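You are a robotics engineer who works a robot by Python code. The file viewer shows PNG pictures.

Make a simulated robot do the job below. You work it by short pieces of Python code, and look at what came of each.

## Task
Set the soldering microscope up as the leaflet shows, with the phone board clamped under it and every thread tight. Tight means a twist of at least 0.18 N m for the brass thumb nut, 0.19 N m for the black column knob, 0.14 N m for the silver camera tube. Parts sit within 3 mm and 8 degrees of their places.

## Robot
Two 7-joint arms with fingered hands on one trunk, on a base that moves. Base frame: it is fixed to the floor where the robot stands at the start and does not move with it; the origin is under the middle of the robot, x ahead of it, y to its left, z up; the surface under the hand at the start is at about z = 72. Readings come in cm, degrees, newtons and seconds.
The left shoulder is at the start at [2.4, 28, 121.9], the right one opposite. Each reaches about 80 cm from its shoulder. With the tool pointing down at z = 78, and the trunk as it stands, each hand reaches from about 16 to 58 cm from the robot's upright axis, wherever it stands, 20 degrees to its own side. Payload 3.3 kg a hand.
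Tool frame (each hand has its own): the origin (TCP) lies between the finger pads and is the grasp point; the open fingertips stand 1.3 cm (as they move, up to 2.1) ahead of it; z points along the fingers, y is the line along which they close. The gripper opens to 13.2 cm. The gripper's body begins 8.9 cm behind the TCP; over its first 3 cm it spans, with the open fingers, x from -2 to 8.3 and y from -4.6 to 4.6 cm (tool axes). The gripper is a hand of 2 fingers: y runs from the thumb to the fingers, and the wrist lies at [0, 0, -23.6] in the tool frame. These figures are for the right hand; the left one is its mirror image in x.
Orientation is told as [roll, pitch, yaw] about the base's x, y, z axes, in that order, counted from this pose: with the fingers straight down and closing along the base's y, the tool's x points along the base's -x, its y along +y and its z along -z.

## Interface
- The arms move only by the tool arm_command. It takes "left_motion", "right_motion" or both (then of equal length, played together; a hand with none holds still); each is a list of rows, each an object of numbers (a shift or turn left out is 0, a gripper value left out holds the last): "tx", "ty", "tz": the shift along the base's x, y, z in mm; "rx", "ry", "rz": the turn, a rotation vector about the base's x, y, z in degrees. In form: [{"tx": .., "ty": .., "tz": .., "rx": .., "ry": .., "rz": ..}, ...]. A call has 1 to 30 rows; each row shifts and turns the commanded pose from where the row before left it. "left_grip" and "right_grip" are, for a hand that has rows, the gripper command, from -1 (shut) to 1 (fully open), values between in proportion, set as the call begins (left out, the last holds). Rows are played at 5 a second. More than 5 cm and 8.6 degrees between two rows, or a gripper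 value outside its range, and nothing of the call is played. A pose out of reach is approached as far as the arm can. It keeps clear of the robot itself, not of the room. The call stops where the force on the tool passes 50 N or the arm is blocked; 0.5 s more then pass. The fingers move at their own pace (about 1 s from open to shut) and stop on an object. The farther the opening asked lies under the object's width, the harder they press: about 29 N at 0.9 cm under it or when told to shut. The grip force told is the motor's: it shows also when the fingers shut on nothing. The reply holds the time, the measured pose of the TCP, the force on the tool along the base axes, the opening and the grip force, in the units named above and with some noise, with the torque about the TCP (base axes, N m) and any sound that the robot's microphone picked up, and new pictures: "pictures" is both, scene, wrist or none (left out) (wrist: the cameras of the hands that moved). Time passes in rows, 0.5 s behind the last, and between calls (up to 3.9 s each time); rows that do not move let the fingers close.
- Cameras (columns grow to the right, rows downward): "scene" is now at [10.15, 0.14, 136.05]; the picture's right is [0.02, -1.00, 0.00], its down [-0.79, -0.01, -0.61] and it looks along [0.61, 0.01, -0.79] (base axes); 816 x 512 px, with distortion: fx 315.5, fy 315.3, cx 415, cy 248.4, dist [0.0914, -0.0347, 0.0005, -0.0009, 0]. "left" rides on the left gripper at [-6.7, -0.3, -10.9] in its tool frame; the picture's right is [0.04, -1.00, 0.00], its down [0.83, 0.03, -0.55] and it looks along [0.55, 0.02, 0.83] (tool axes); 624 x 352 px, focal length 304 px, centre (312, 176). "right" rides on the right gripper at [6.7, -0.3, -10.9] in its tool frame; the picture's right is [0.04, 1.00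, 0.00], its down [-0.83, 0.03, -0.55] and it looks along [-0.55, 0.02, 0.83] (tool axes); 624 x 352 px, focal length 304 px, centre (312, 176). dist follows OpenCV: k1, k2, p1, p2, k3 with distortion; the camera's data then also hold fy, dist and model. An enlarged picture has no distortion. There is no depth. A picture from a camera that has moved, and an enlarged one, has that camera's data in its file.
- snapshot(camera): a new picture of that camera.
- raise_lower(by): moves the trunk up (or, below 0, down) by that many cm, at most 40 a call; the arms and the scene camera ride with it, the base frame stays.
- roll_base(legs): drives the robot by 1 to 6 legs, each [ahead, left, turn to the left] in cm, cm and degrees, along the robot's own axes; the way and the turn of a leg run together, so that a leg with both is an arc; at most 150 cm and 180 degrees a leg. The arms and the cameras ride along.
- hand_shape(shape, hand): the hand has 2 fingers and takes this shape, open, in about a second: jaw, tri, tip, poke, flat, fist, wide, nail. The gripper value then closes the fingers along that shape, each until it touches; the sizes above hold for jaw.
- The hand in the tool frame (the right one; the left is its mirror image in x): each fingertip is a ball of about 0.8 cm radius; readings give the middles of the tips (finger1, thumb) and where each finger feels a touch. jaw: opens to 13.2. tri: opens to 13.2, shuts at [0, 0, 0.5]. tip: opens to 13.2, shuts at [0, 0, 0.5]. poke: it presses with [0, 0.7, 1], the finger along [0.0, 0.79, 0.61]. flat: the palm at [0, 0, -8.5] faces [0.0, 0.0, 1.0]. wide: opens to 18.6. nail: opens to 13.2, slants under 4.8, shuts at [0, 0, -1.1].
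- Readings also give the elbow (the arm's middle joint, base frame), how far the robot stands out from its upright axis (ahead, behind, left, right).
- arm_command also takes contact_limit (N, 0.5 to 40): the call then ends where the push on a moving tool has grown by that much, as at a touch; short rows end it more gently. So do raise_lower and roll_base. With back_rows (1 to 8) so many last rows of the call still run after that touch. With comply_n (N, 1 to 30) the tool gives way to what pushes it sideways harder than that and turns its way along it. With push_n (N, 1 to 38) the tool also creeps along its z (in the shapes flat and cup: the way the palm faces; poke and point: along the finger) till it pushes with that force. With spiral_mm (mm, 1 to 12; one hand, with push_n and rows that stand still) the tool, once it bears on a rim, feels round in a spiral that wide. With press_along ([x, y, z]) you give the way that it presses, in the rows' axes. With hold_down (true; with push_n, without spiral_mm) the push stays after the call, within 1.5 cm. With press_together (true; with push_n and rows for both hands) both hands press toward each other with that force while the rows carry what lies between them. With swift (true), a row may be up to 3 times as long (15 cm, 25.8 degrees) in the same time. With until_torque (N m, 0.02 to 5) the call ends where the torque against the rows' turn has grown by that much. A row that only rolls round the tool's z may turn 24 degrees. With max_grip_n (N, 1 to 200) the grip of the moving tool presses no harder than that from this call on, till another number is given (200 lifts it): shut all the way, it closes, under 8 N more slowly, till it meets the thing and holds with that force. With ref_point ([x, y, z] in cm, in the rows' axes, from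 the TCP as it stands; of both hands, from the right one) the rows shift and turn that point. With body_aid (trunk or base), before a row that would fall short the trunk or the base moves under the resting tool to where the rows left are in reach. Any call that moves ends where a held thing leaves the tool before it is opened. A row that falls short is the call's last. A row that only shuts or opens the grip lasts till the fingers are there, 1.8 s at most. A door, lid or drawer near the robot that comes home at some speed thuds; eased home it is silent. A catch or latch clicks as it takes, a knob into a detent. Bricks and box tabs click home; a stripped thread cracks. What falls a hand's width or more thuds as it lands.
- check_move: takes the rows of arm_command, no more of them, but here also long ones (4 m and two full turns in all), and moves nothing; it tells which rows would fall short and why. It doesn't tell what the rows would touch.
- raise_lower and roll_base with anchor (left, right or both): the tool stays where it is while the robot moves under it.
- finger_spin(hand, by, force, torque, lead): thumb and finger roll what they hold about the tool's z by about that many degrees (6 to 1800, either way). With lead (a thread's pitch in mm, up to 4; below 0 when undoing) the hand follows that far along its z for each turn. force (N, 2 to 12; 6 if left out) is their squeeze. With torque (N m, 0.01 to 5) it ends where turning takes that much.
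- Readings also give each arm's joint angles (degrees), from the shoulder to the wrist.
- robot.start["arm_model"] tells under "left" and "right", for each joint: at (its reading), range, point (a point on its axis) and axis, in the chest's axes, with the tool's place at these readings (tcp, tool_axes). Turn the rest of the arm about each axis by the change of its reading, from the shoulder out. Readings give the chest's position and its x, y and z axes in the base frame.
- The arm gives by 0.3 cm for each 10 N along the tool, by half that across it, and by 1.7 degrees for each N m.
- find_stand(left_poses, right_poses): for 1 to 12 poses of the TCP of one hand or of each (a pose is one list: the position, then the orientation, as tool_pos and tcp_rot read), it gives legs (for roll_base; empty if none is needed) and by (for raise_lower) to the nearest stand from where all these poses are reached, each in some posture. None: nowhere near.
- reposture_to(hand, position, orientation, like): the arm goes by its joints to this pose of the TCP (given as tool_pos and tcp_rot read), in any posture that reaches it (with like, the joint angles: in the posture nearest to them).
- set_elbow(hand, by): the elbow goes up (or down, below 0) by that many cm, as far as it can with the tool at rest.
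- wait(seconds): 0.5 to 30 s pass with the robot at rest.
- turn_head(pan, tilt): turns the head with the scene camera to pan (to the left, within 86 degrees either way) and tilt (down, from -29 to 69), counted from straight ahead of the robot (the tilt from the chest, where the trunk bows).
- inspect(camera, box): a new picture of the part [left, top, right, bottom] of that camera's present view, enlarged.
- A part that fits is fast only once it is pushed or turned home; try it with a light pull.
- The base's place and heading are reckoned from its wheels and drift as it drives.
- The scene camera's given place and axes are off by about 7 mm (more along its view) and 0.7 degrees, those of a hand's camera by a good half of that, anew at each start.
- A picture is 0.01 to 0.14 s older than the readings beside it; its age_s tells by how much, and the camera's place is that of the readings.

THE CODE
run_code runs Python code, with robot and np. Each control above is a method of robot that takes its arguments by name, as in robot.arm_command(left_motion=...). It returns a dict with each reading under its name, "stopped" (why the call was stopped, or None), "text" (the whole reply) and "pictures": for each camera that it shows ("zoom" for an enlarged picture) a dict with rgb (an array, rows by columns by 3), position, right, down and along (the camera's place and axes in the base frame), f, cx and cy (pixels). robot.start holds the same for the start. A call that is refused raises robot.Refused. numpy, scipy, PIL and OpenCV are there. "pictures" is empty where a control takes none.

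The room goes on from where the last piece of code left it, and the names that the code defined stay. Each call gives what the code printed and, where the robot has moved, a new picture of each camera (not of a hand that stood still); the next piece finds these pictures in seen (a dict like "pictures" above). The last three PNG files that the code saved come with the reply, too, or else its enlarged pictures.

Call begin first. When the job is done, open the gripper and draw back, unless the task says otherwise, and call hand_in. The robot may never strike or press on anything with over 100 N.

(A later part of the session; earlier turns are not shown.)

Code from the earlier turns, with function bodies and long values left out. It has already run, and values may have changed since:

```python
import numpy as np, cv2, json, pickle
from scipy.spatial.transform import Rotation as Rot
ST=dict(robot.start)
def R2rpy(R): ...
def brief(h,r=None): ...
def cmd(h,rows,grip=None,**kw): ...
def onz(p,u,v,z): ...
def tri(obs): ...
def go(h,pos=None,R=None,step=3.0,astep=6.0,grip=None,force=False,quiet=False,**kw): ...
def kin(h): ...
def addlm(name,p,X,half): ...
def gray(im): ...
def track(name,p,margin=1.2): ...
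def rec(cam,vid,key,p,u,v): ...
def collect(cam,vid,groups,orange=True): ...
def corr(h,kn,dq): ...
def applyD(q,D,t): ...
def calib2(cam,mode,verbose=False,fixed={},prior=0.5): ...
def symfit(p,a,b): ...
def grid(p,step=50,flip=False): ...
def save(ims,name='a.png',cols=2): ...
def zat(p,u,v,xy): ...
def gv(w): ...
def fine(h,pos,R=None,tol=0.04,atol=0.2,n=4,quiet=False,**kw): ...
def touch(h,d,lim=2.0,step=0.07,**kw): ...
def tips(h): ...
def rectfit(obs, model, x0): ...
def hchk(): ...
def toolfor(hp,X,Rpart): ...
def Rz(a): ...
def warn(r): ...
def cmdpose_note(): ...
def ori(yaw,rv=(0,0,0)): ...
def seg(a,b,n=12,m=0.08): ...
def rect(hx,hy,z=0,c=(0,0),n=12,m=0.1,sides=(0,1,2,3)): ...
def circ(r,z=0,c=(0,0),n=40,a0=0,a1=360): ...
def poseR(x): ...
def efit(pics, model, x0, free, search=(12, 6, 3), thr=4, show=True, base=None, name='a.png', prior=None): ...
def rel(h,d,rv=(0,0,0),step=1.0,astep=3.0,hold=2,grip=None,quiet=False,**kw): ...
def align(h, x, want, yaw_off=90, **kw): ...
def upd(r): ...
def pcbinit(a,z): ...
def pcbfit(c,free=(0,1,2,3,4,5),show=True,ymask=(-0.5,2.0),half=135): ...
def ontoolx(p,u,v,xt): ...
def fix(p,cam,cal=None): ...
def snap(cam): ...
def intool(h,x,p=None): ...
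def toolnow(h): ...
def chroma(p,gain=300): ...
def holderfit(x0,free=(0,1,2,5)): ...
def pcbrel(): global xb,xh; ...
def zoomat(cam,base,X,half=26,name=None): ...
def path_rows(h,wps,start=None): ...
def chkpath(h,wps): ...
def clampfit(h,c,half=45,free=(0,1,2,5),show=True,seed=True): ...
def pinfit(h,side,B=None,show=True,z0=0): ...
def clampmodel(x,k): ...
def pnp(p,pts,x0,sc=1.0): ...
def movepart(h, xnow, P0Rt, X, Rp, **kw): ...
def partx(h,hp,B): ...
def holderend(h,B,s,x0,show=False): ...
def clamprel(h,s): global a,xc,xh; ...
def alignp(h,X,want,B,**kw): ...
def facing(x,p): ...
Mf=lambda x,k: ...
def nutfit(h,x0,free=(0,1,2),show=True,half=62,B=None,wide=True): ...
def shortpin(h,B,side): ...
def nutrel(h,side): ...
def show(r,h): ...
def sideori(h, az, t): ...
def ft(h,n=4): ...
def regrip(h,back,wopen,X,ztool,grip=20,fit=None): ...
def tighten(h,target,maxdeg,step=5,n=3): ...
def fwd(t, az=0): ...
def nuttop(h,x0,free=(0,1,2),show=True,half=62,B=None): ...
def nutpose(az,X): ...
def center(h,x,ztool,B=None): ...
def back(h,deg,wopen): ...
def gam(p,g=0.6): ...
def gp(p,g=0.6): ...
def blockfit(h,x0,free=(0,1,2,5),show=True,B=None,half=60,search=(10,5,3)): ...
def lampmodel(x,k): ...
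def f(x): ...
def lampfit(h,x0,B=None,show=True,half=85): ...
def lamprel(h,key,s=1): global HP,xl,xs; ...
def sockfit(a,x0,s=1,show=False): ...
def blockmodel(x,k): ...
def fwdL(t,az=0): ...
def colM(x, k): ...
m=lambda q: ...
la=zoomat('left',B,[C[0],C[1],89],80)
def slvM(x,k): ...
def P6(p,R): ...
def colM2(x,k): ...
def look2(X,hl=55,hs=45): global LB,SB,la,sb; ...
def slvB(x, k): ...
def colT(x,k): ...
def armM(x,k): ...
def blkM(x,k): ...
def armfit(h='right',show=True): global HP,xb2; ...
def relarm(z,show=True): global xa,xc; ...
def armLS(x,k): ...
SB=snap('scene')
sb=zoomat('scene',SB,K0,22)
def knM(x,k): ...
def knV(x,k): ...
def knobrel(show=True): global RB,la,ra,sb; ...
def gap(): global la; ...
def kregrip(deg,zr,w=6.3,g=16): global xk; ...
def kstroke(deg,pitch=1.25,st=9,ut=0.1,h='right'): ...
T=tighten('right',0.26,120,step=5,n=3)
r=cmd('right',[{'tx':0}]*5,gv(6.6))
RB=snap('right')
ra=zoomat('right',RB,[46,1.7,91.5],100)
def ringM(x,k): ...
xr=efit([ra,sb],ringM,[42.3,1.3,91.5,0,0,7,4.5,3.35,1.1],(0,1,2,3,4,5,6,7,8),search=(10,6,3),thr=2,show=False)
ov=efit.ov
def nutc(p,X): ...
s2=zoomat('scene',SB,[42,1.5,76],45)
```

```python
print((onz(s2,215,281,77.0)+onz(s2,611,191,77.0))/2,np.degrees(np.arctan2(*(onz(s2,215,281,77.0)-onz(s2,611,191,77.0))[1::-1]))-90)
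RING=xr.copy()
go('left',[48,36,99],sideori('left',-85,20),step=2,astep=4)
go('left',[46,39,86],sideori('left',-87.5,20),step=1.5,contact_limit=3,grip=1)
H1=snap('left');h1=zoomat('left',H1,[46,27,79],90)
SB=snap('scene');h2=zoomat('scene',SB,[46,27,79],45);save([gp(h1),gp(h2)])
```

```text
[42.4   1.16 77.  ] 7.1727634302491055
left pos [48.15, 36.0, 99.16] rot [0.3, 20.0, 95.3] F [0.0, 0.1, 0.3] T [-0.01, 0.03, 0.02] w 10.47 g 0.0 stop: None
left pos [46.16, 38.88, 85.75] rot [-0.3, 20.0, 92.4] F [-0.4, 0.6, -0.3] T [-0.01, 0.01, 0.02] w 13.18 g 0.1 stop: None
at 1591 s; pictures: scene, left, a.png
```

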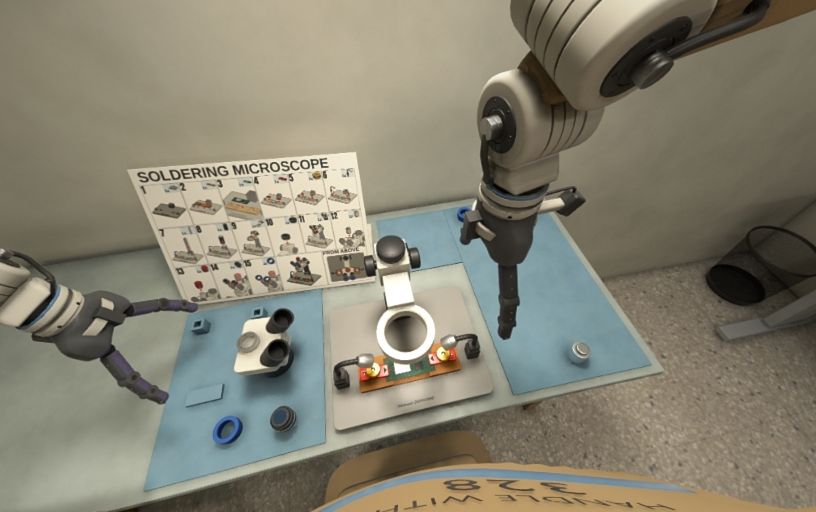

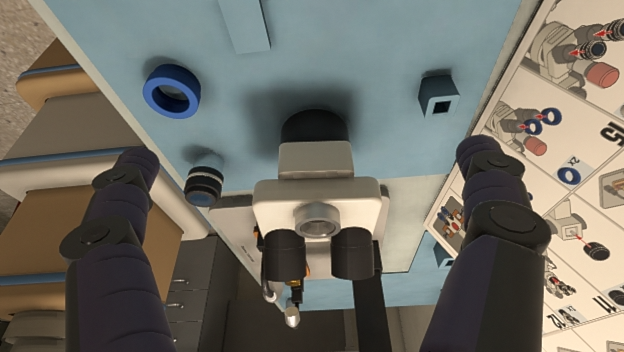

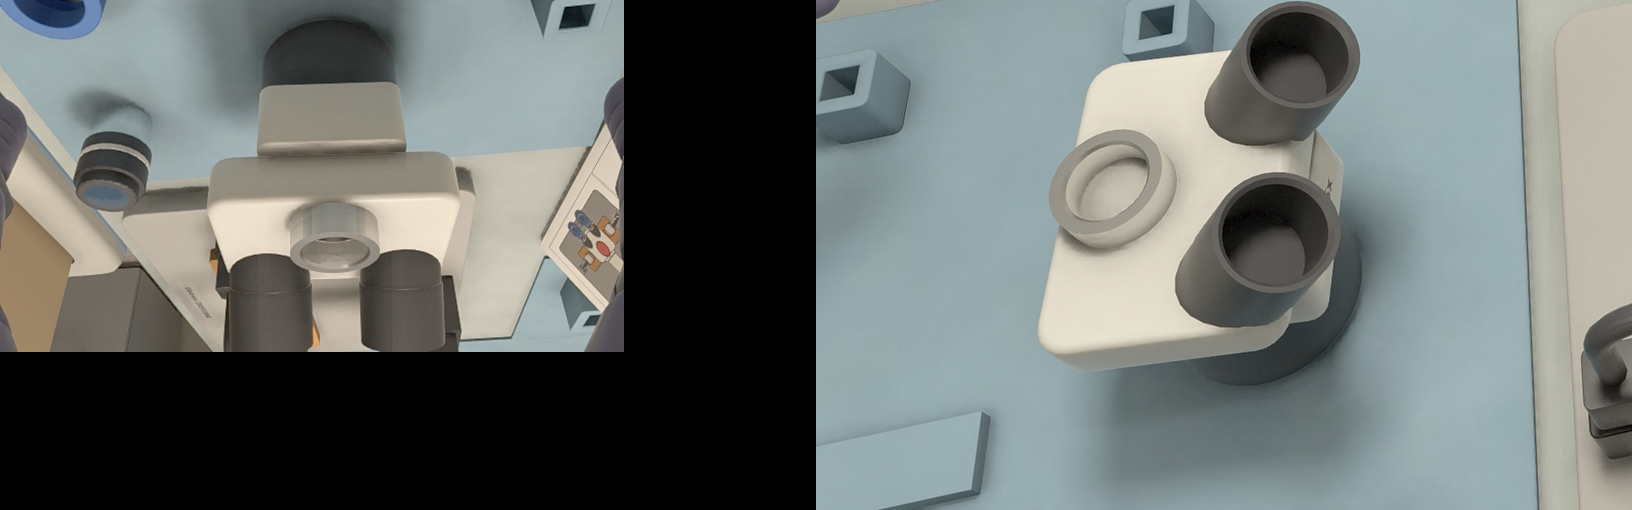

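```python
Pp,e=tri([(h1,335,251),(h2,296,182)]);print('port',Pp,e)
xo=efit([gp(h1),gp(h2)],lambda x,k:circ(x[6],0,n=30,a0=10,a1=170) if k==0 else circ(x[6],0,n=30,a0=170,a1=280),[46.3,27,72.52,0,0,0,3.25],(0,1,6),search=(24,12,6,3),thr=1.5,show=False);o1=efit.ov
xp=efit([gp(h1),gp(h2)],lambda x,k:np.vstack([circ(x[6],0,n=30),circ(x[7],0,n=24)]),[*Pp,0,0,0,1.65,1.3],(0,1,2,6,7),search=(6,3,2),thr=1.5,show=False);o2=efit.ov
save([np.maximum(a,b) for a,b in zip(o1,o2)])
for uv in[(482,60),(462,230)]: print('mouth',onz(h2,*uv,85.17))
for uv in[(222,340),(275,80),(470,322)]: print('body',onz(h2,*uv,82.4))
print(onz(h1,210,200,82.4),onz(h1,458,195,82.4))
```

```text
port [46.82 28.71 83.59] [0.02649566906137667, 0.02649566906137201]
efit [46.9  27.42 72.52  0.    0.    0.    3.19] n 57 med 0.69 inl 0.74
efit [46.8  28.85 83.76  0.    0.    0.    1.69  1.31] n 100 med 0.26 inl 0.95
mouth [49.62 22.91 85.17]
mouth [44.09 22.66 85.17]
body [42.47 30.46 82.4 ]
body [50.98 30.76 82.4 ]
body [42.29 23.06 82.4 ]
[42.24 30.61 82.4 ] [51.4  30.69 82.4 ]
at 1591 s; pictures: a.png
```

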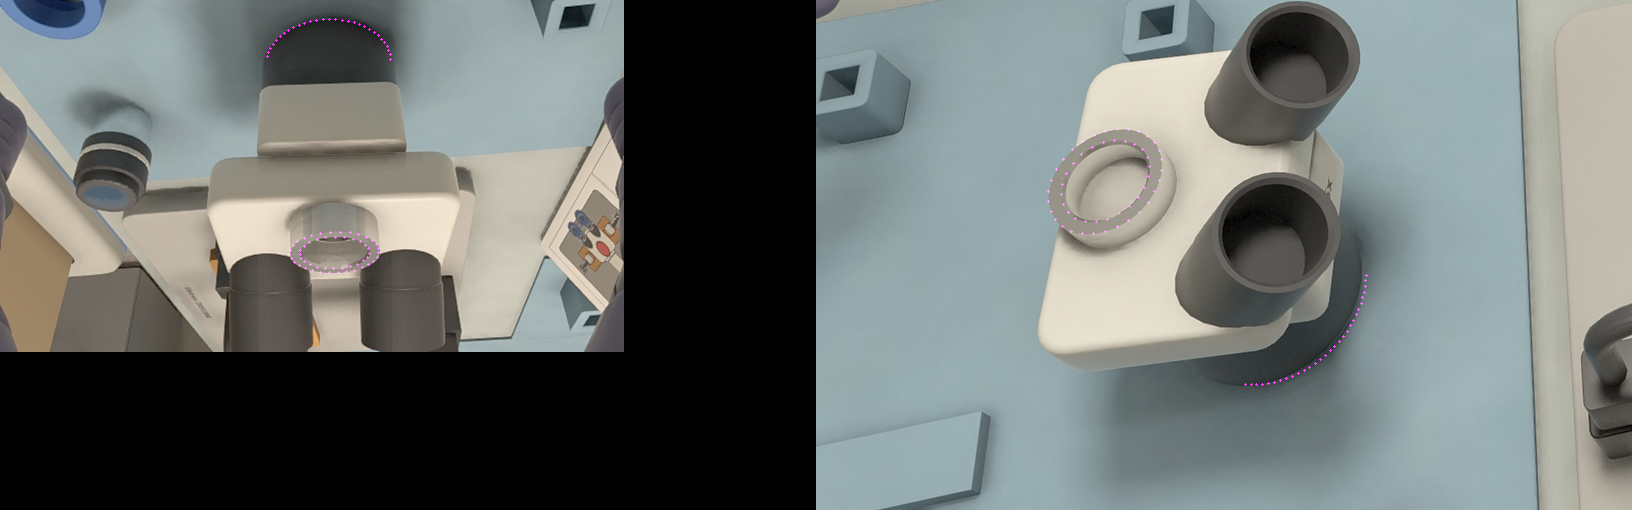

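```python
print('upper bottom',zat(h1,335,156,[46.8,30.85]),'lower bottom',[zat(h1,330,85,[46.8,y]) for y in(30.6,30.9,31.2)],'top edge',zat(h1,335,199,[46.8,30.75]))
print(zat(h2,268,370,[42.2,30.4]),zat(h2,350,359,[42.2,27]),zat(h2,350,341,[42.25,26.5]))
Rh=ori(92.0);GH=np.array([46.85,26.9,81.5])
Rf=ori(7.3)
chkpath('left',[([46,36,94],Rh),(GH+[0,0,9],Rh),(GH,Rh),(GH+[0,0,22],Rh),([43,12,103],Rf),([42,1.3,103],Rf),([42,1.3,95],Rf)])
```

```text
upper bottom 80.65584719391497 lower bottom [np.float64(76.72121068806493), np.float64(76.99923005787143), np.float64(77.27724942767794)] top edge 82.52886549162734
79.5650766190391 80.94292098151067 82.32587726905072
left hand would fall short: row 12, 13, 14 (row 12: the arm would meet the robot's body; short by 2.7 cm and 0.0 degrees; the last pose is in reach with the trunk moved by -20.0 cm; with body_aid the robot looks for a place from which the rows are in reach)
at 1591 s; pictures: scene
```

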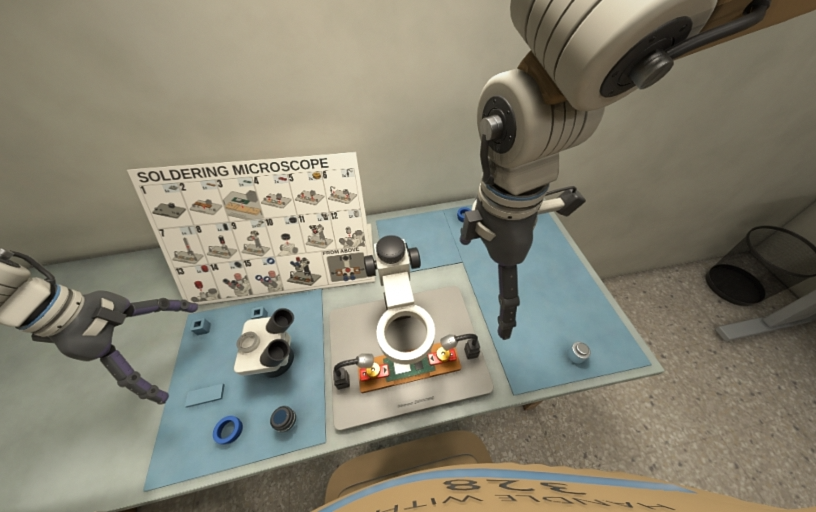

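```python
go('left',[46,38,96],Rh,step=1.5,astep=4)
r=upd(robot.roll_base(legs=[[-1,-10,0]]));print(r['stopped'],ST['robot x, y, heading']);brief('left');brief('right')
upd(robot.turn_head(pan=12,tilt=55))
chkpath('left',[(GH+[0,0,9],Rh),(GH,Rh),(GH+[0,0,22],Rh),([43,12,103],Rf),([42,1.3,103],Rf),([42,1.3,95],Rf)])
```

```text
left pos [45.91, 37.9, 96.02] rot [-0.1, -0.1, 91.9] F [0.8, -0.5, -0.6] T [-0.02, 0.0, -0.01] w 13.18 g 0.1 stop: None
None [11.94, -8.71, 7.0]
left pos [46.19, 27.8, 96.04] rot [0.2, -0.1, 91.7] F [-0.6, 0.0, 0.4] T [-0.05, -0.03, 0.02] w 13.18 g 0.1 stop: None
right pos [44.86, -20.02, 101.1] rot [-0.5, -0.1, 97.6] F [-0.2, 0.1, -0.2] T [0.03, 0.02, -0.05] w 13.18 g 0.1 stop: None
every row is in reach
at 1596 s; pictures: scene, right, left
```

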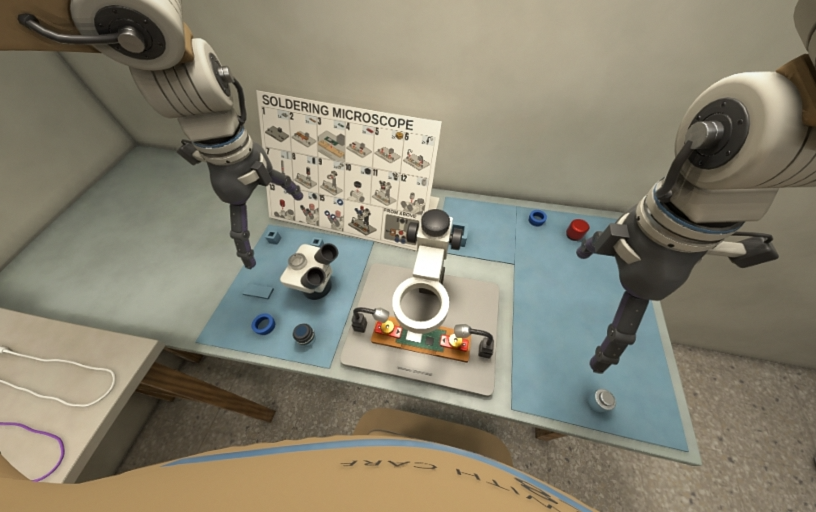

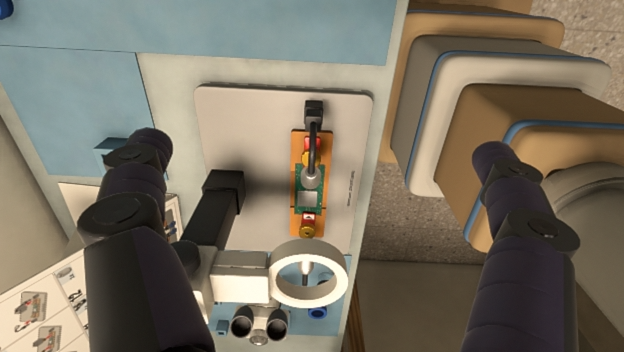

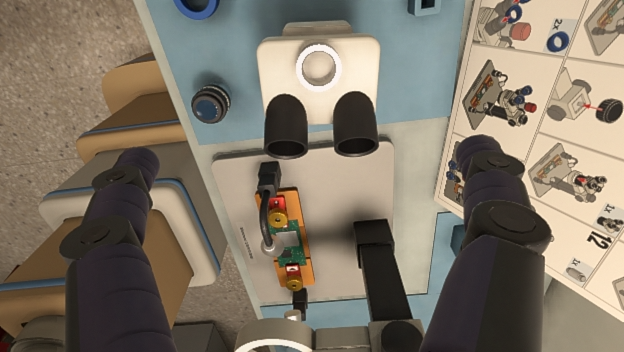

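```python
go('left',GH+[0,0,9.5],Rh,step=1.5,contact_limit=3)
LB=snap('left');SB=snap('scene');la=zoomat('left',LB,[46.8,26.5,83],90);sb=zoomat('scene',SB,[46.8,26,82],32)
def tcirc(r,c,tilt,n=30,a0=0,a1=360,d=0):
    M=circ(r,d,n=n,a0=a0,a1=a1);Rr=Rot.from_rotvec([0,-np.radians(tilt),0]).as_matrix()
    return np.c_[M[:,:3]@Rr.T+c,M[:,3:]@Rr.T]
def headM(x,k):  # origin: port top centre; tubes toward -x
    mx,my,mz,tl,ro,ri,hw=x[6:13]
    M=[circ(1.69,0,n=24),circ(1.31,0,n=20)]
    for s in(1,-1): M+=[tcirc(ro,[mx,s*my,mz],tl,20),tcirc(ri,[mx,s*my,mz],tl,20)]
    if k==0: M+=[seg([1,hw,-1.4],[-3,hw,-1.4]),seg([1,-hw,-1.4],[-3,-hw,-1.4])]
    return np.vstack(M)
xh=efit([gp(la),gp(sb)],headM,[46.8,28.85,83.76,0,0,92,-6.1,2.8,1.4,35,1.85,1.55,4.7],(0,1,2,5),search=(16,10,6),thr=1.5,show=False)
xh=efit([gp(la),gp(sb)],headM,xh,(0,1,2,5,6,7,8,9,10,11,12),search=(6,4,2),thr=1.5)
```

```text
left pos [46.69, 26.79, 91.15] rot [0.2, 0.0, 91.7] F [0.3, 0.9, -0.1] T [0.03, 0.05, -0.02] w 13.18 g 0.0 stop: None
efit [46.86 28.97 83.55  0.    0.   91.36 -6.1   2.8   1.4  35.    1.85  1.55  4.7 ] n 264 med 2.23 inl 0.41
efit [46.84 28.97 83.56  0.    0.   91.62 -6.09  2.93  1.35 34.27  1.85  1.52  4.84] n 254 med 0.67 inl 0.76
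at 1598 s; pictures: scene, left, a.png
```

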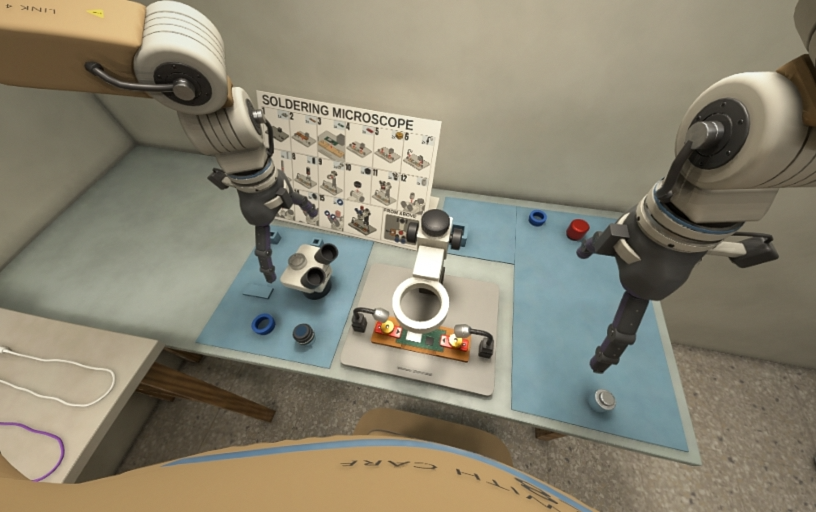

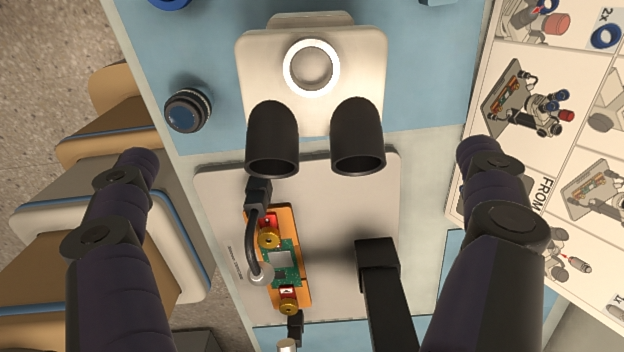

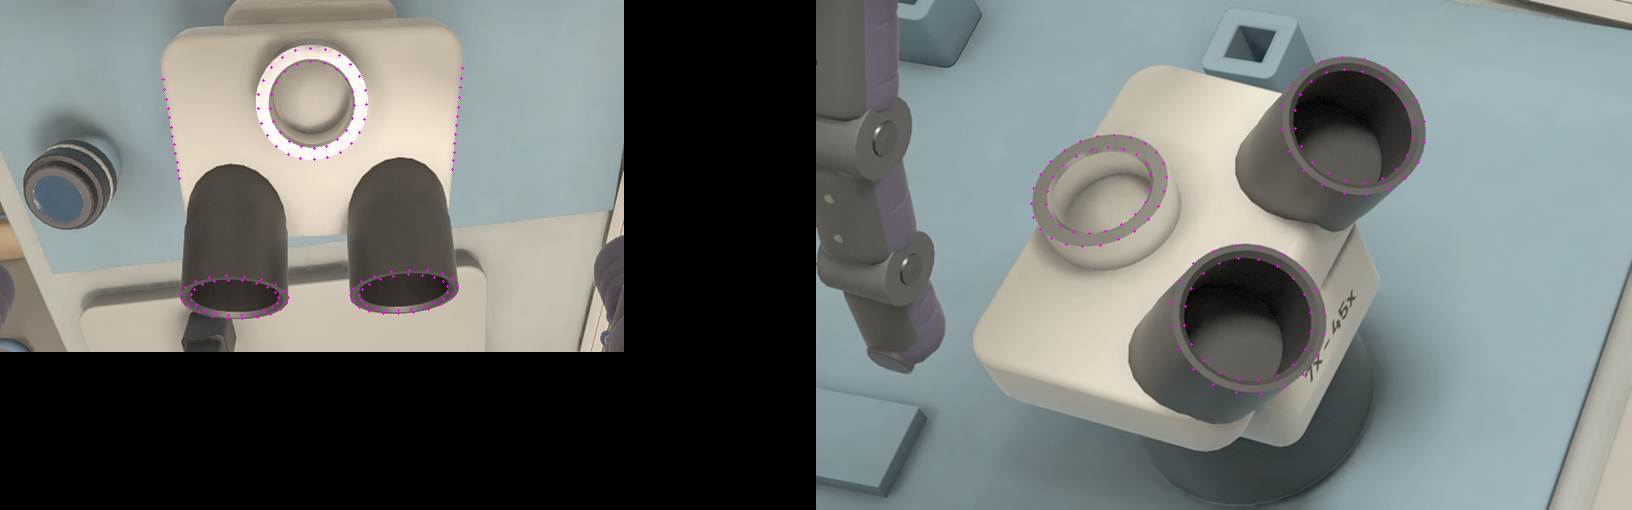

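```python
HEAD=xh.copy()
GH=xh[:3]+poseR(xh)@np.array([-1.95,0,-2.1]);print(GH)
alignp('left',GH,[0,-0.03,0.45],LB,step=0.8,contact_limit=3,grip=gv(11.8))
B=snap('left');la=zoomat('left',B,xh[:3]+[0,-2,0],150)
def headP(x,k):
    mx,my,mz,tl,ro,ri,hw=HEAD[6:13]
    return np.vstack([circ(1.69,0,n=30),circ(1.31,0,n=24)]+[tcirc(ro,[mx,s*my,mz],tl,20,90,270) for s in(1,-1)]+[seg([1,4.7,-1.4],[-2,4.7,-1.4]),seg([1,-4.7,-1.4],[-2,-4.7,-1.4])])
x1=efit([la],headP,xh[:6],(0,1,2,5),search=(10,5,2),thr=1.5);GH=x1[:3]+poseR(x1)@np.array([-1.95,0,-2.1])
P0,Rt=B['tool'];print(Rt.T@(GH-P0),R2rpy(Rt))
```

```text
[46.9  27.02 81.46]
left pos [46.95, 26.81, 81.95] rot [0.2, -0.1, 91.7] F [0.0, -0.1, 0.2] T [0.02, 0.01, 0.02] w 11.68 g 0.0 stop: None
efit [46.77 29.09 83.74  0.    0.   91.78] n 110 med 0.52 inl 0.8
[-0.15 -0.    0.3 ] [ 0.03 -0.12 91.75]
at 1602 s; pictures: scene, left, a.png
```

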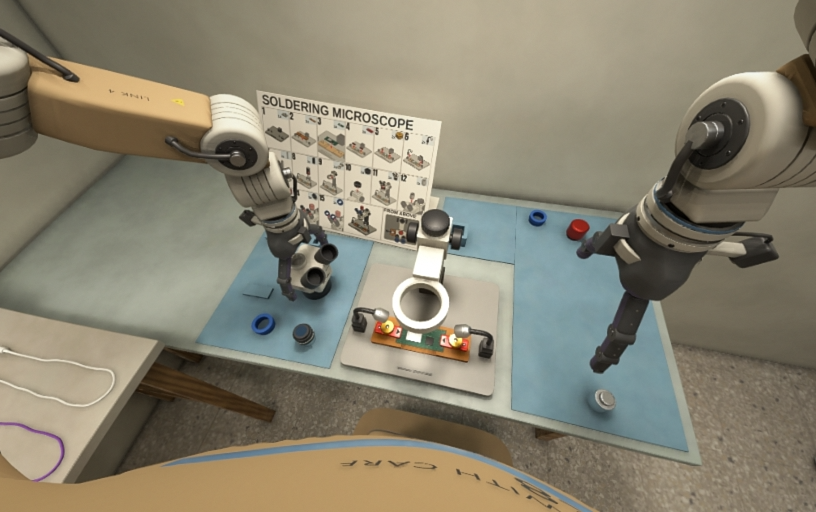

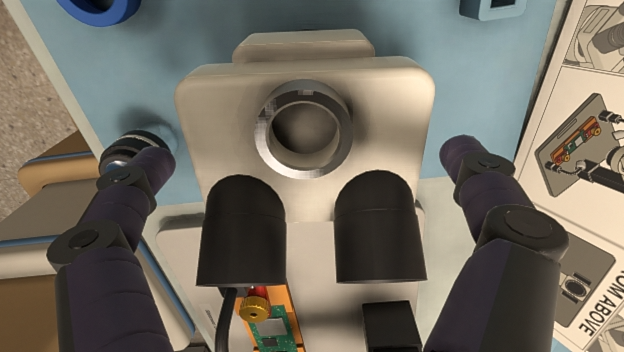

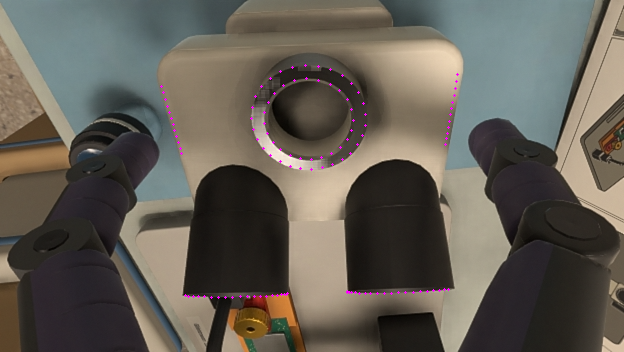

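```python
r=cmd('left',[{'tx':0}]*8,-1,max_grip_n=7);brief('left');print(ST['left_fingertips'])
r=cmd('left',[{'tx':0}]*4,-1,max_grip_n=200);brief('left');print(ST['left_fingertips'])
B=snap('left');la=zoomat('left',B,xh[:3]+[0,-2,0],150);x1=efit([la],headP,x1[:6],(0,1,2,5),search=(8,4,2),thr=1.5,show=False);HP=intool('left',x1,B);print(HP[0])
rel('left',[0,0,1.5],step=0.2,contact_limit=20);print(ft('left',4))
def headfit(show=True):
    global HP,x1
    B=snap('left');la=zoomat('left',B,B['tool'][0],150);x1=efit([la],headP,partx('left',HP,B),(0,1,2,3,4,5),search=(8,4,2),thr=1.5,show=show);HP=intool('left',x1,B);print(HP[0],ST['left_gripper_width']);return B
headfit();
```

```text
left pos [46.96, 26.81, 81.96] rot [0.1, 0.0, 91.7] F [-2.0, 0.0, -0.2] T [-0.03, -0.06, -0.01] w 9.08 g 6.7 stop: None
[[-0.01, 5.19, 0.51], [-0.02, -5.53, 0.51]]
left pos [46.99, 26.81, 81.95] rot [0.1, 0.0, 91.8] F [1.1, 0.6, 0.1] T [0.0, -0.05, 0.0] w 8.63 g 28.7 stop: None
[[-0.01, 5.19, 0.51], [0.02, -5.39, 0.42]]
efit [46.82 29.07 83.73  0.    0.   91.8 ] n 106 med 0.48 inl 0.78
[-2.09 -0.02 -1.78]
left pos [47.02, 26.9, 83.27] rot [0.2, 0.0, 91.7] F [-0.3, -0.7, -8.3] T [-0.02, 0.05, 0.0] w 8.59 g 29.1 stop: None
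(array([ 0.17,  0.28, -9.5 ]), array([-0.05, -0.01,  0.01]))
efit [46.95 29.22 85.15  0.26  0.43 91.38] n 114 med 0.38 inl 0.97
[-2.27 -0.06 -1.91] 8.59
at 1610 s; pictures: scene, left, a.png
```

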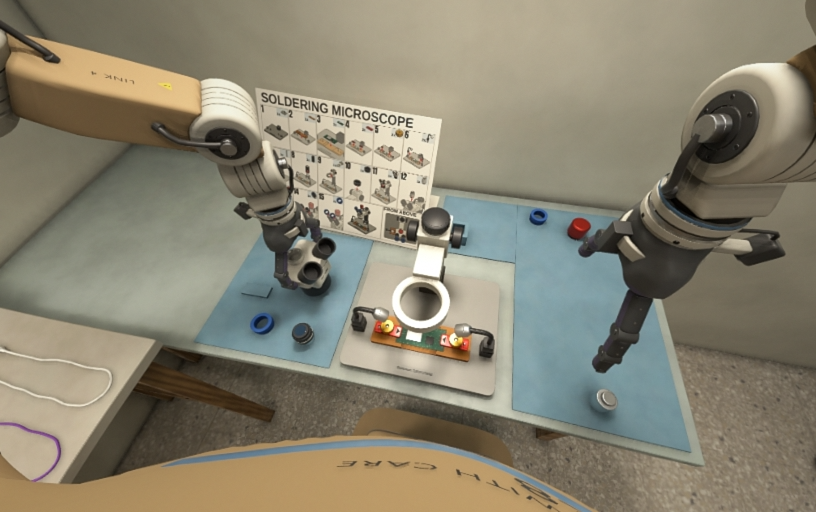

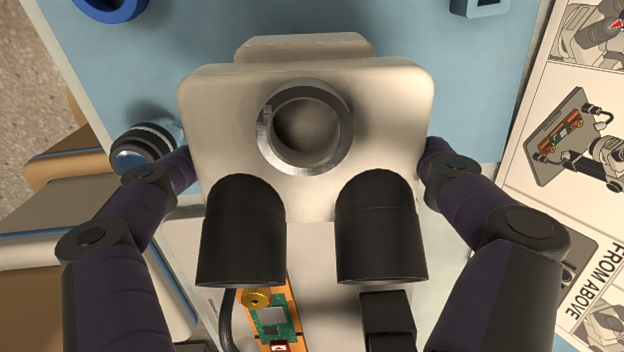

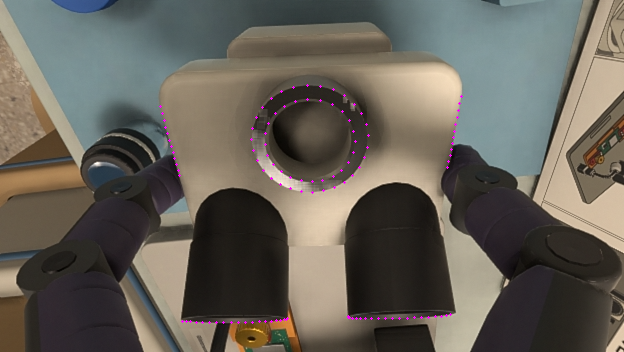

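```python
upd(robot.wait(seconds=8));headfit(False);print(ft('left',3))
upd(robot.wait(seconds=8));headfit(False)
RB=snap('right');SB=snap('scene');sb=zoomat('scene',SB,[46.8,26,82],32);save([sb])
```

```text
efit [46.95 29.22 85.14  0.26  0.45 91.36] n 112 med 0.31 inl 0.99
[-2.27 -0.07 -1.91] 8.59
(array([ 0.33,  0.2 , -9.23]), array([-0.05,  0.03,  0.01]))
efit [46.96 29.22 85.13  0.21  0.5  91.33] n 113 med 0.3 inl 0.98
[-2.27 -0.08 -1.91] 8.59
at 1627 s; pictures: scene, a.png
```

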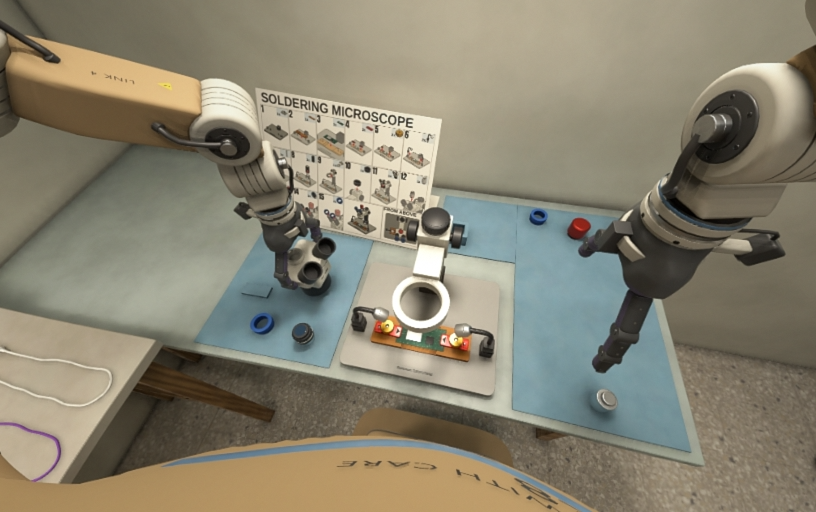

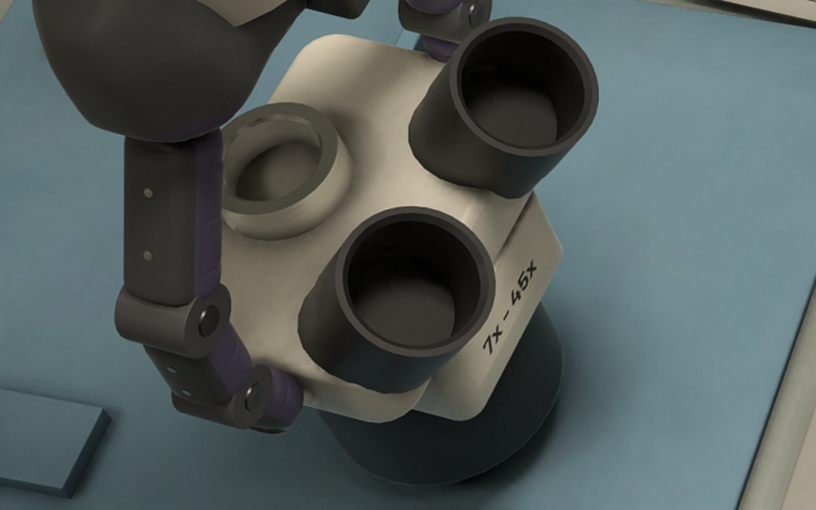

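```python
go('right',[44.6,-17,92.5],sideori('right',97.3,45),step=2,astep=4,contact_limit=3)
RB=snap('right');SB=snap('scene');ra=zoomat('right',RB,RING[:3],80);sb=zoomat('scene',SB,RING[:3],40)
def ringM2(x,k): return np.vstack([circ(4.5,0,n=40,a0=40,a1=320),circ(3.34,-0.25,n=20,a0=-70,a1=70) if k==1 else circ(4.5,-2.1,n=20,a0=200,a1=320)])
xr=efit([ra,sb],ringM2,RING[:6],(0,1,2),search=(14,6,3),thr=2)
rel('left',[0,0,10],step=0.8,quiet=True)
rel('left',[-1,0,10],step=1.0)
headfit(False)
pT,RT=toolfor(HP,xr[:3]+Rz(7.0)@[1.45,0,0]+[0,0,11.25+1.5],Rz(7.0));print(pT,R2rpy(RT))
chkpath('left',[([43,13,pT[2]+0.5],RT),(pT,RT),(pT-[0,0,7],RT)])
```

```text
right pos [44.66, -17.04, 92.56] rot [0.1, -44.8, 96.9] F [0.0, -0.3, -0.5] T [0.0, -0.01, -0.03] w 13.18 g 0.1 stop: None
efit [42.45  1.37 91.36  0.52 -0.62  6.7 ] n 120 med 0.39 inl 0.75
left pos [45.99, 26.81, 103.39] rot [0.2, 0.0, 91.7] F [-0.2, 0.5, -9.3] T [0.0, -0.01, 0.02] w 8.54 g 28.9 stop: None
efit [ 45.91  29.19 105.23  -0.09   2.01  91.55] n 117 med 0.36 inl 0.98
[-2.31 -0.08 -1.78] 8.54
[ 41.65   1.34 102.25] [ 0.27 -2.02  7.19]
every row is in reach
at 1637 s; pictures: scene, right, left, a.png
```

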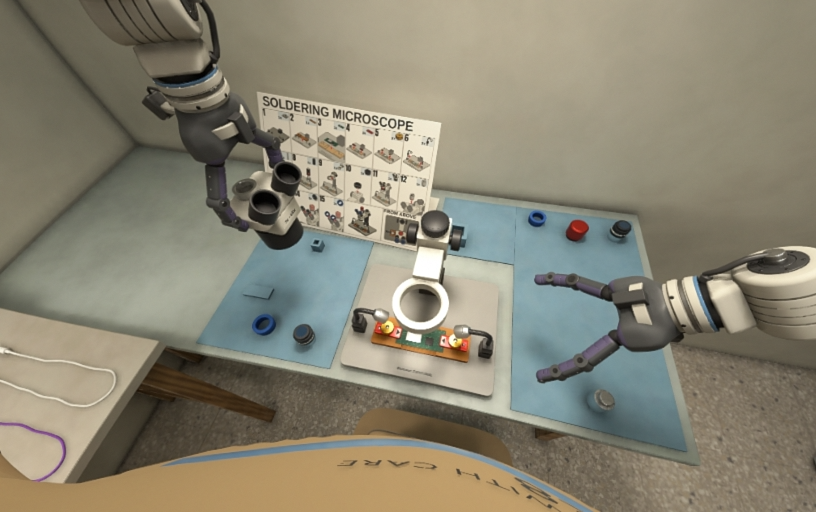

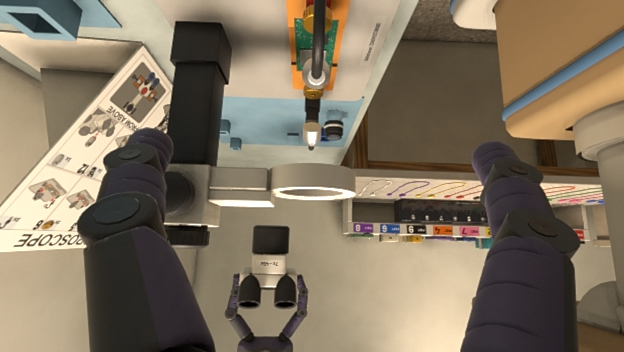

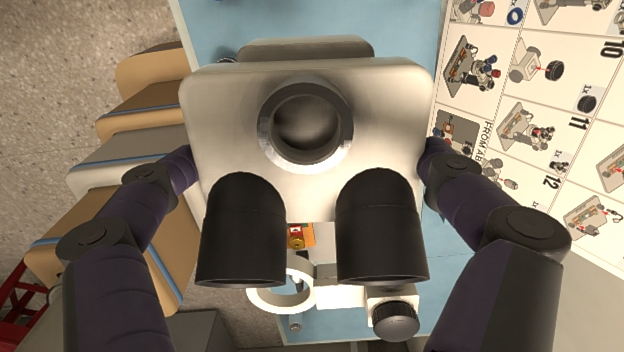

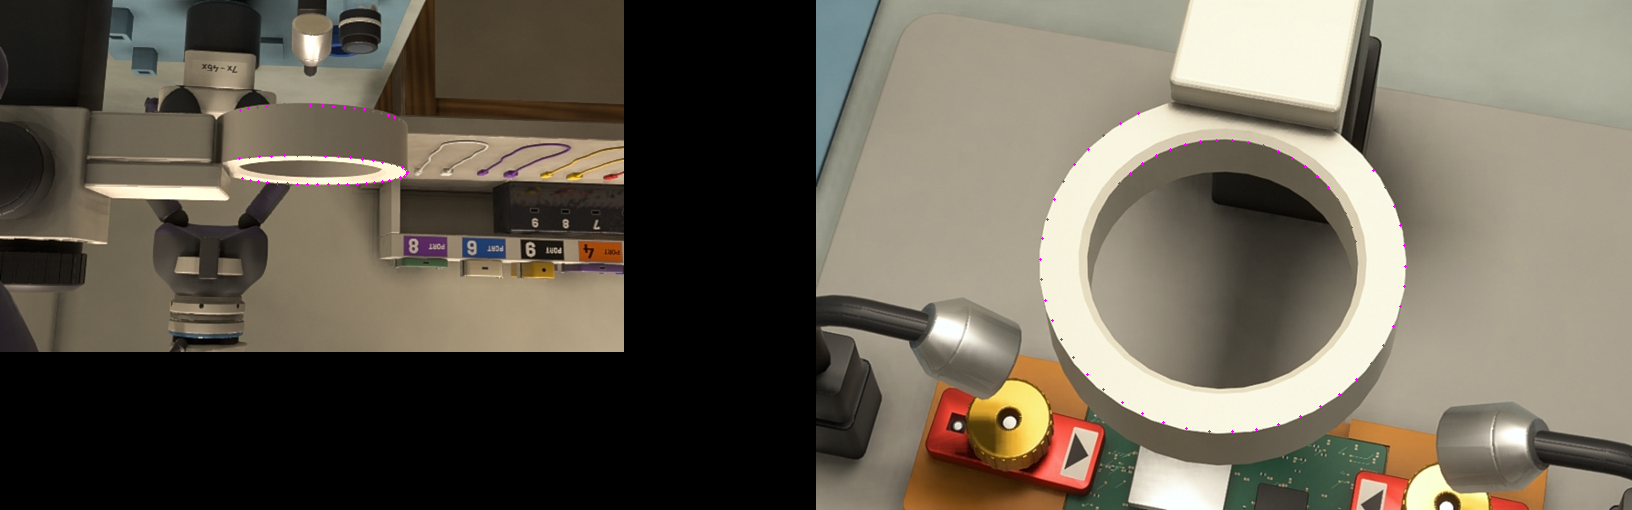

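```python
RING=xr.copy()
go('left',[43,14,pT[2]+0.8],RT,step=0.8,astep=3)
headfit(False)
pT,RT=toolfor(HP,xr[:3]+Rz(7.0)@[1.45,0,0]+[0,0,11.25+1.5],Rz(7.0));print(pT,R2rpy(RT))
go('left',pT,RT,step=0.7,astep=1,contact_limit=4)
headfit(False)
RB=snap('right');SB=snap('scene');ra=zoomat('right',RB,RING[:3]+[0,0,5],100);sb=zoomat('scene',SB,RING[:3]+[0,0,3],50);save([gp(ra),gp(sb)])
```

```text
left pos [43.35, 14.01, 103.11] rot [-0.1, -2.2, 7.7] F [-0.2, -0.2, -9.3] T [0.02, -0.03, 0.0] w 8.54 g 28.7 stop: None
efit [ 45.57  14.23 104.91  -0.61   0.89   7.54] n 118 med 0.28 inl 0.97
[-2.35 -0.08 -1.71] 8.54
[ 41.64   1.35 102.27] [ 0.35 -3.2   7.1 ]
left pos [41.65, 1.38, 102.26] rot [0.2, -2.8, 7.4] F [-0.3, 0.0, -9.3] T [0.01, 0.02, 0.01] w 8.6 g 29.1 stop: None
efit [ 43.84   1.34 104.11  -0.58   1.67   6.96] n 118 med 0.27 inl 0.99
[-2.38 -0.17 -1.61] 8.6
at 1649 s; pictures: scene, left, a.png
```

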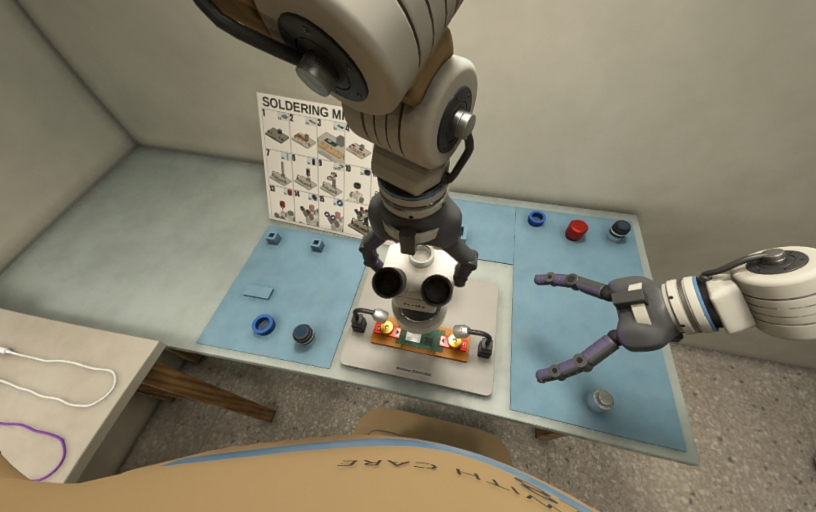

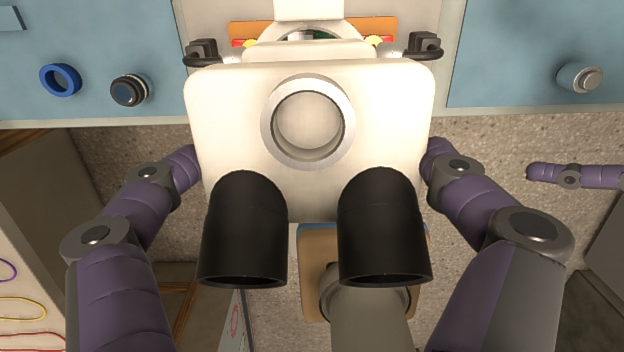

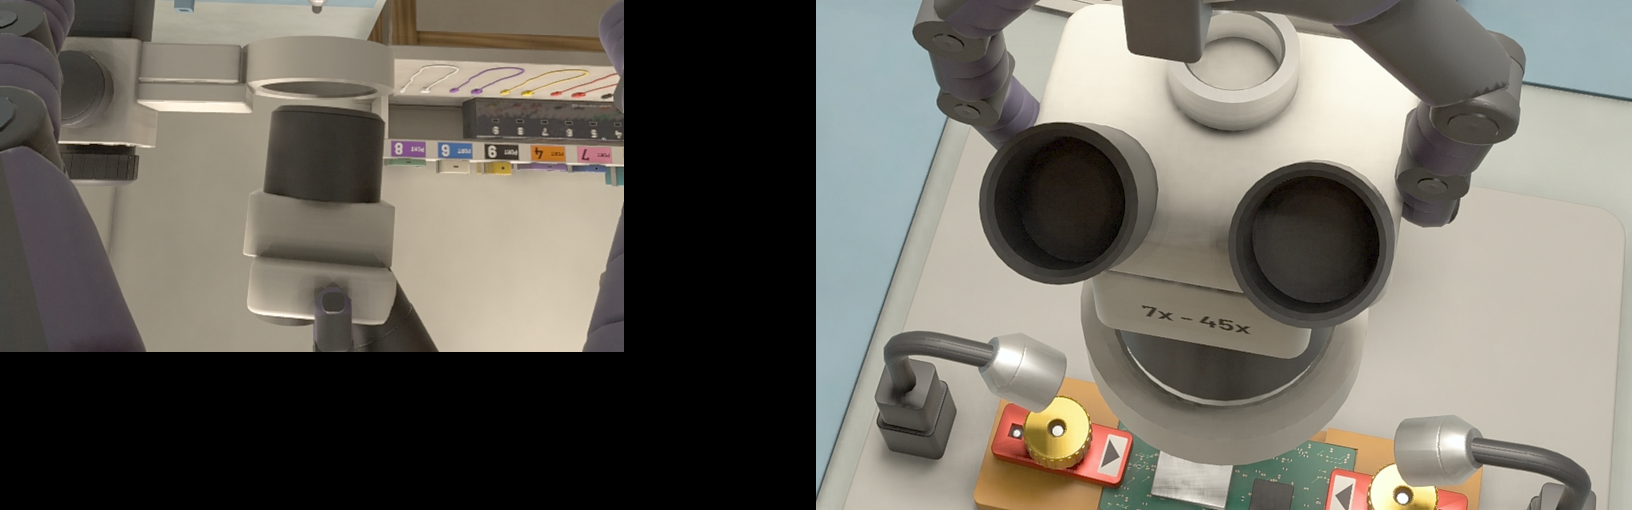

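```python
def sil(p,c,r,z0,z1,n=14):
    # silhouette lines of an upright cylinder (part frame) for a camera at c (part frame)
    a=np.arctan2(c[1],c[0]);b=np.arccos(r/np.hypot(c[0],c[1]))
    return np.vstack([seg([r*np.cos(a+s*b),r*np.sin(a+s*b),z0],[r*np.cos(a+s*b),r*np.sin(a+s*b),z1],n,0) for s in(1,-1)])
def objrel(z,show=True):
    global xo,xr
    pics=[gp(ra),gp(sb)]
    def oM(x,k):
        c=poseR(x).T@(pics[k]['position']-x[:3])
        if k==0: return np.vstack([sil(pics[k],c,x[6],0.5,4.2),seg([-3.3,-3.2,4.5],[3.3,-3.2,4.5],14),circ(2.9,0,n=12,a0=230,a1=310)])
        return circ(x[6],0.3,n=24,a0=125,a1=235)
    xo=efit(pics,oM,[*(x1[:3]+poseR(x1)@[-1.45,0,-11.25]),x1[3],x1[4],x1[5],3.22],(0,1,2,4,6),search=(10,5,3),thr=1.5,show=False,prior={6:0.02});o1=efit.ov
    def rM(x,k):
        c=poseR(x).T@(pics[k]['position']-x[:3])
        if k==0: return np.vstack([sil(pics[k],c,4.5,-1.9,-0.2,8)[:8],sil(pics[k],c,4.5,-1.9,-0.2,8)[8:],circ(4.5,-2.1,n=20,a0=200,a1=320),circ(4.5,0,n=20,a0=200,a1=320)])
        return np.vstack([circ(4.5,0,n=30,a0=100,a1=260),circ(4.5,-2.1,n=20,a0=130,a1=230)])
    xr=efit(pics,rM,RING[:6],(0,1,2,4),search=(6,3,2),thr=1.0,show=False);o2=efit.ov
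    save([np.maximum(a,b) for a,b in zip(o1,o2)]);print('d local',Rz(7).T@(xr[:3]-xo[:3]),'tilt',xo[3:5],'ring tilt',xr[3:5])
objrel(0)
```

```text
efit [41.69  1.12 92.71 -0.58  3.06  6.96  3.27] n 69 med 0.17 inl 0.91
efit [42.38  1.36 91.41  0.52 -0.    6.7 ] n 106 med 0.54 inl 0.83
d local [ 0.71  0.15 -1.3 ] tilt [-0.58  3.06] ring tilt [ 0.52 -0.  ]
at 1649 s; pictures: a.png
```

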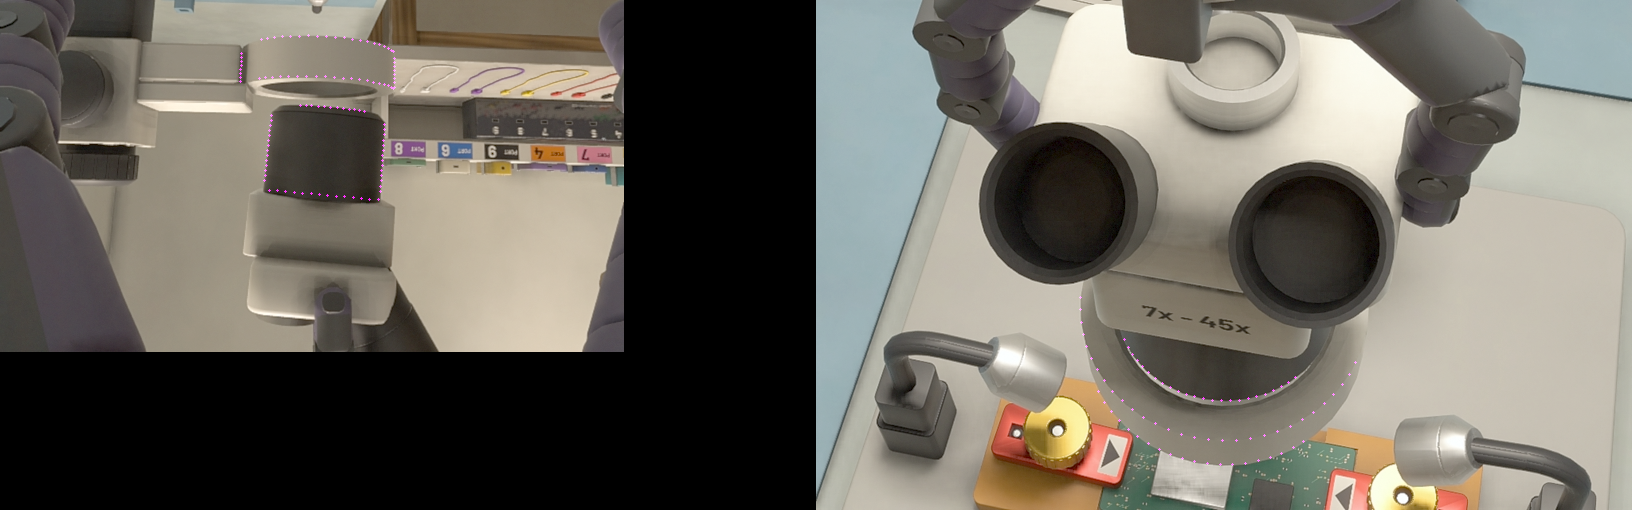

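```python
rel('left',Rz(7)@[0.22,0.05,-0.9],rv=Rz(7)@[0.6,-3.0,0],step=0.2,astep=0.5,contact_limit=3)
headfit(False)
RB=snap('right');SB=snap('scene');ra=zoomat('right',RB,RING[:3]+[0,0,3],80);sb=zoomat('scene',SB,RING[:3]+[0,0,3],50)
x1[0]-=0.3
objrel(0)
```

```text
left pos [41.7, 1.38, 101.44] rot [1.0, -5.9, 6.6] F [-0.7, 0.4, -9.0] T [0.02, 0.03, 0.02] w 8.6 g 28.4 stop: None
efit [ 43.77   1.45 103.23   0.28  -0.65   6.48] n 118 med 0.2 inl 0.97
[-2.4  -0.18 -1.58] 8.6
efit [42.04  1.29 92.11  0.28  1.71  6.48  3.31] n 79 med 0.47 inl 0.84
efit [42.38  1.35 91.41  0.52  0.12  6.7 ] n 105 med 0.49 inl 0.78
d local [ 0.35  0.02 -0.7 ] tilt [0.28 1.71] ring tilt [0.52 0.12]
at 1651 s; pictures: scene, left, a.png
```

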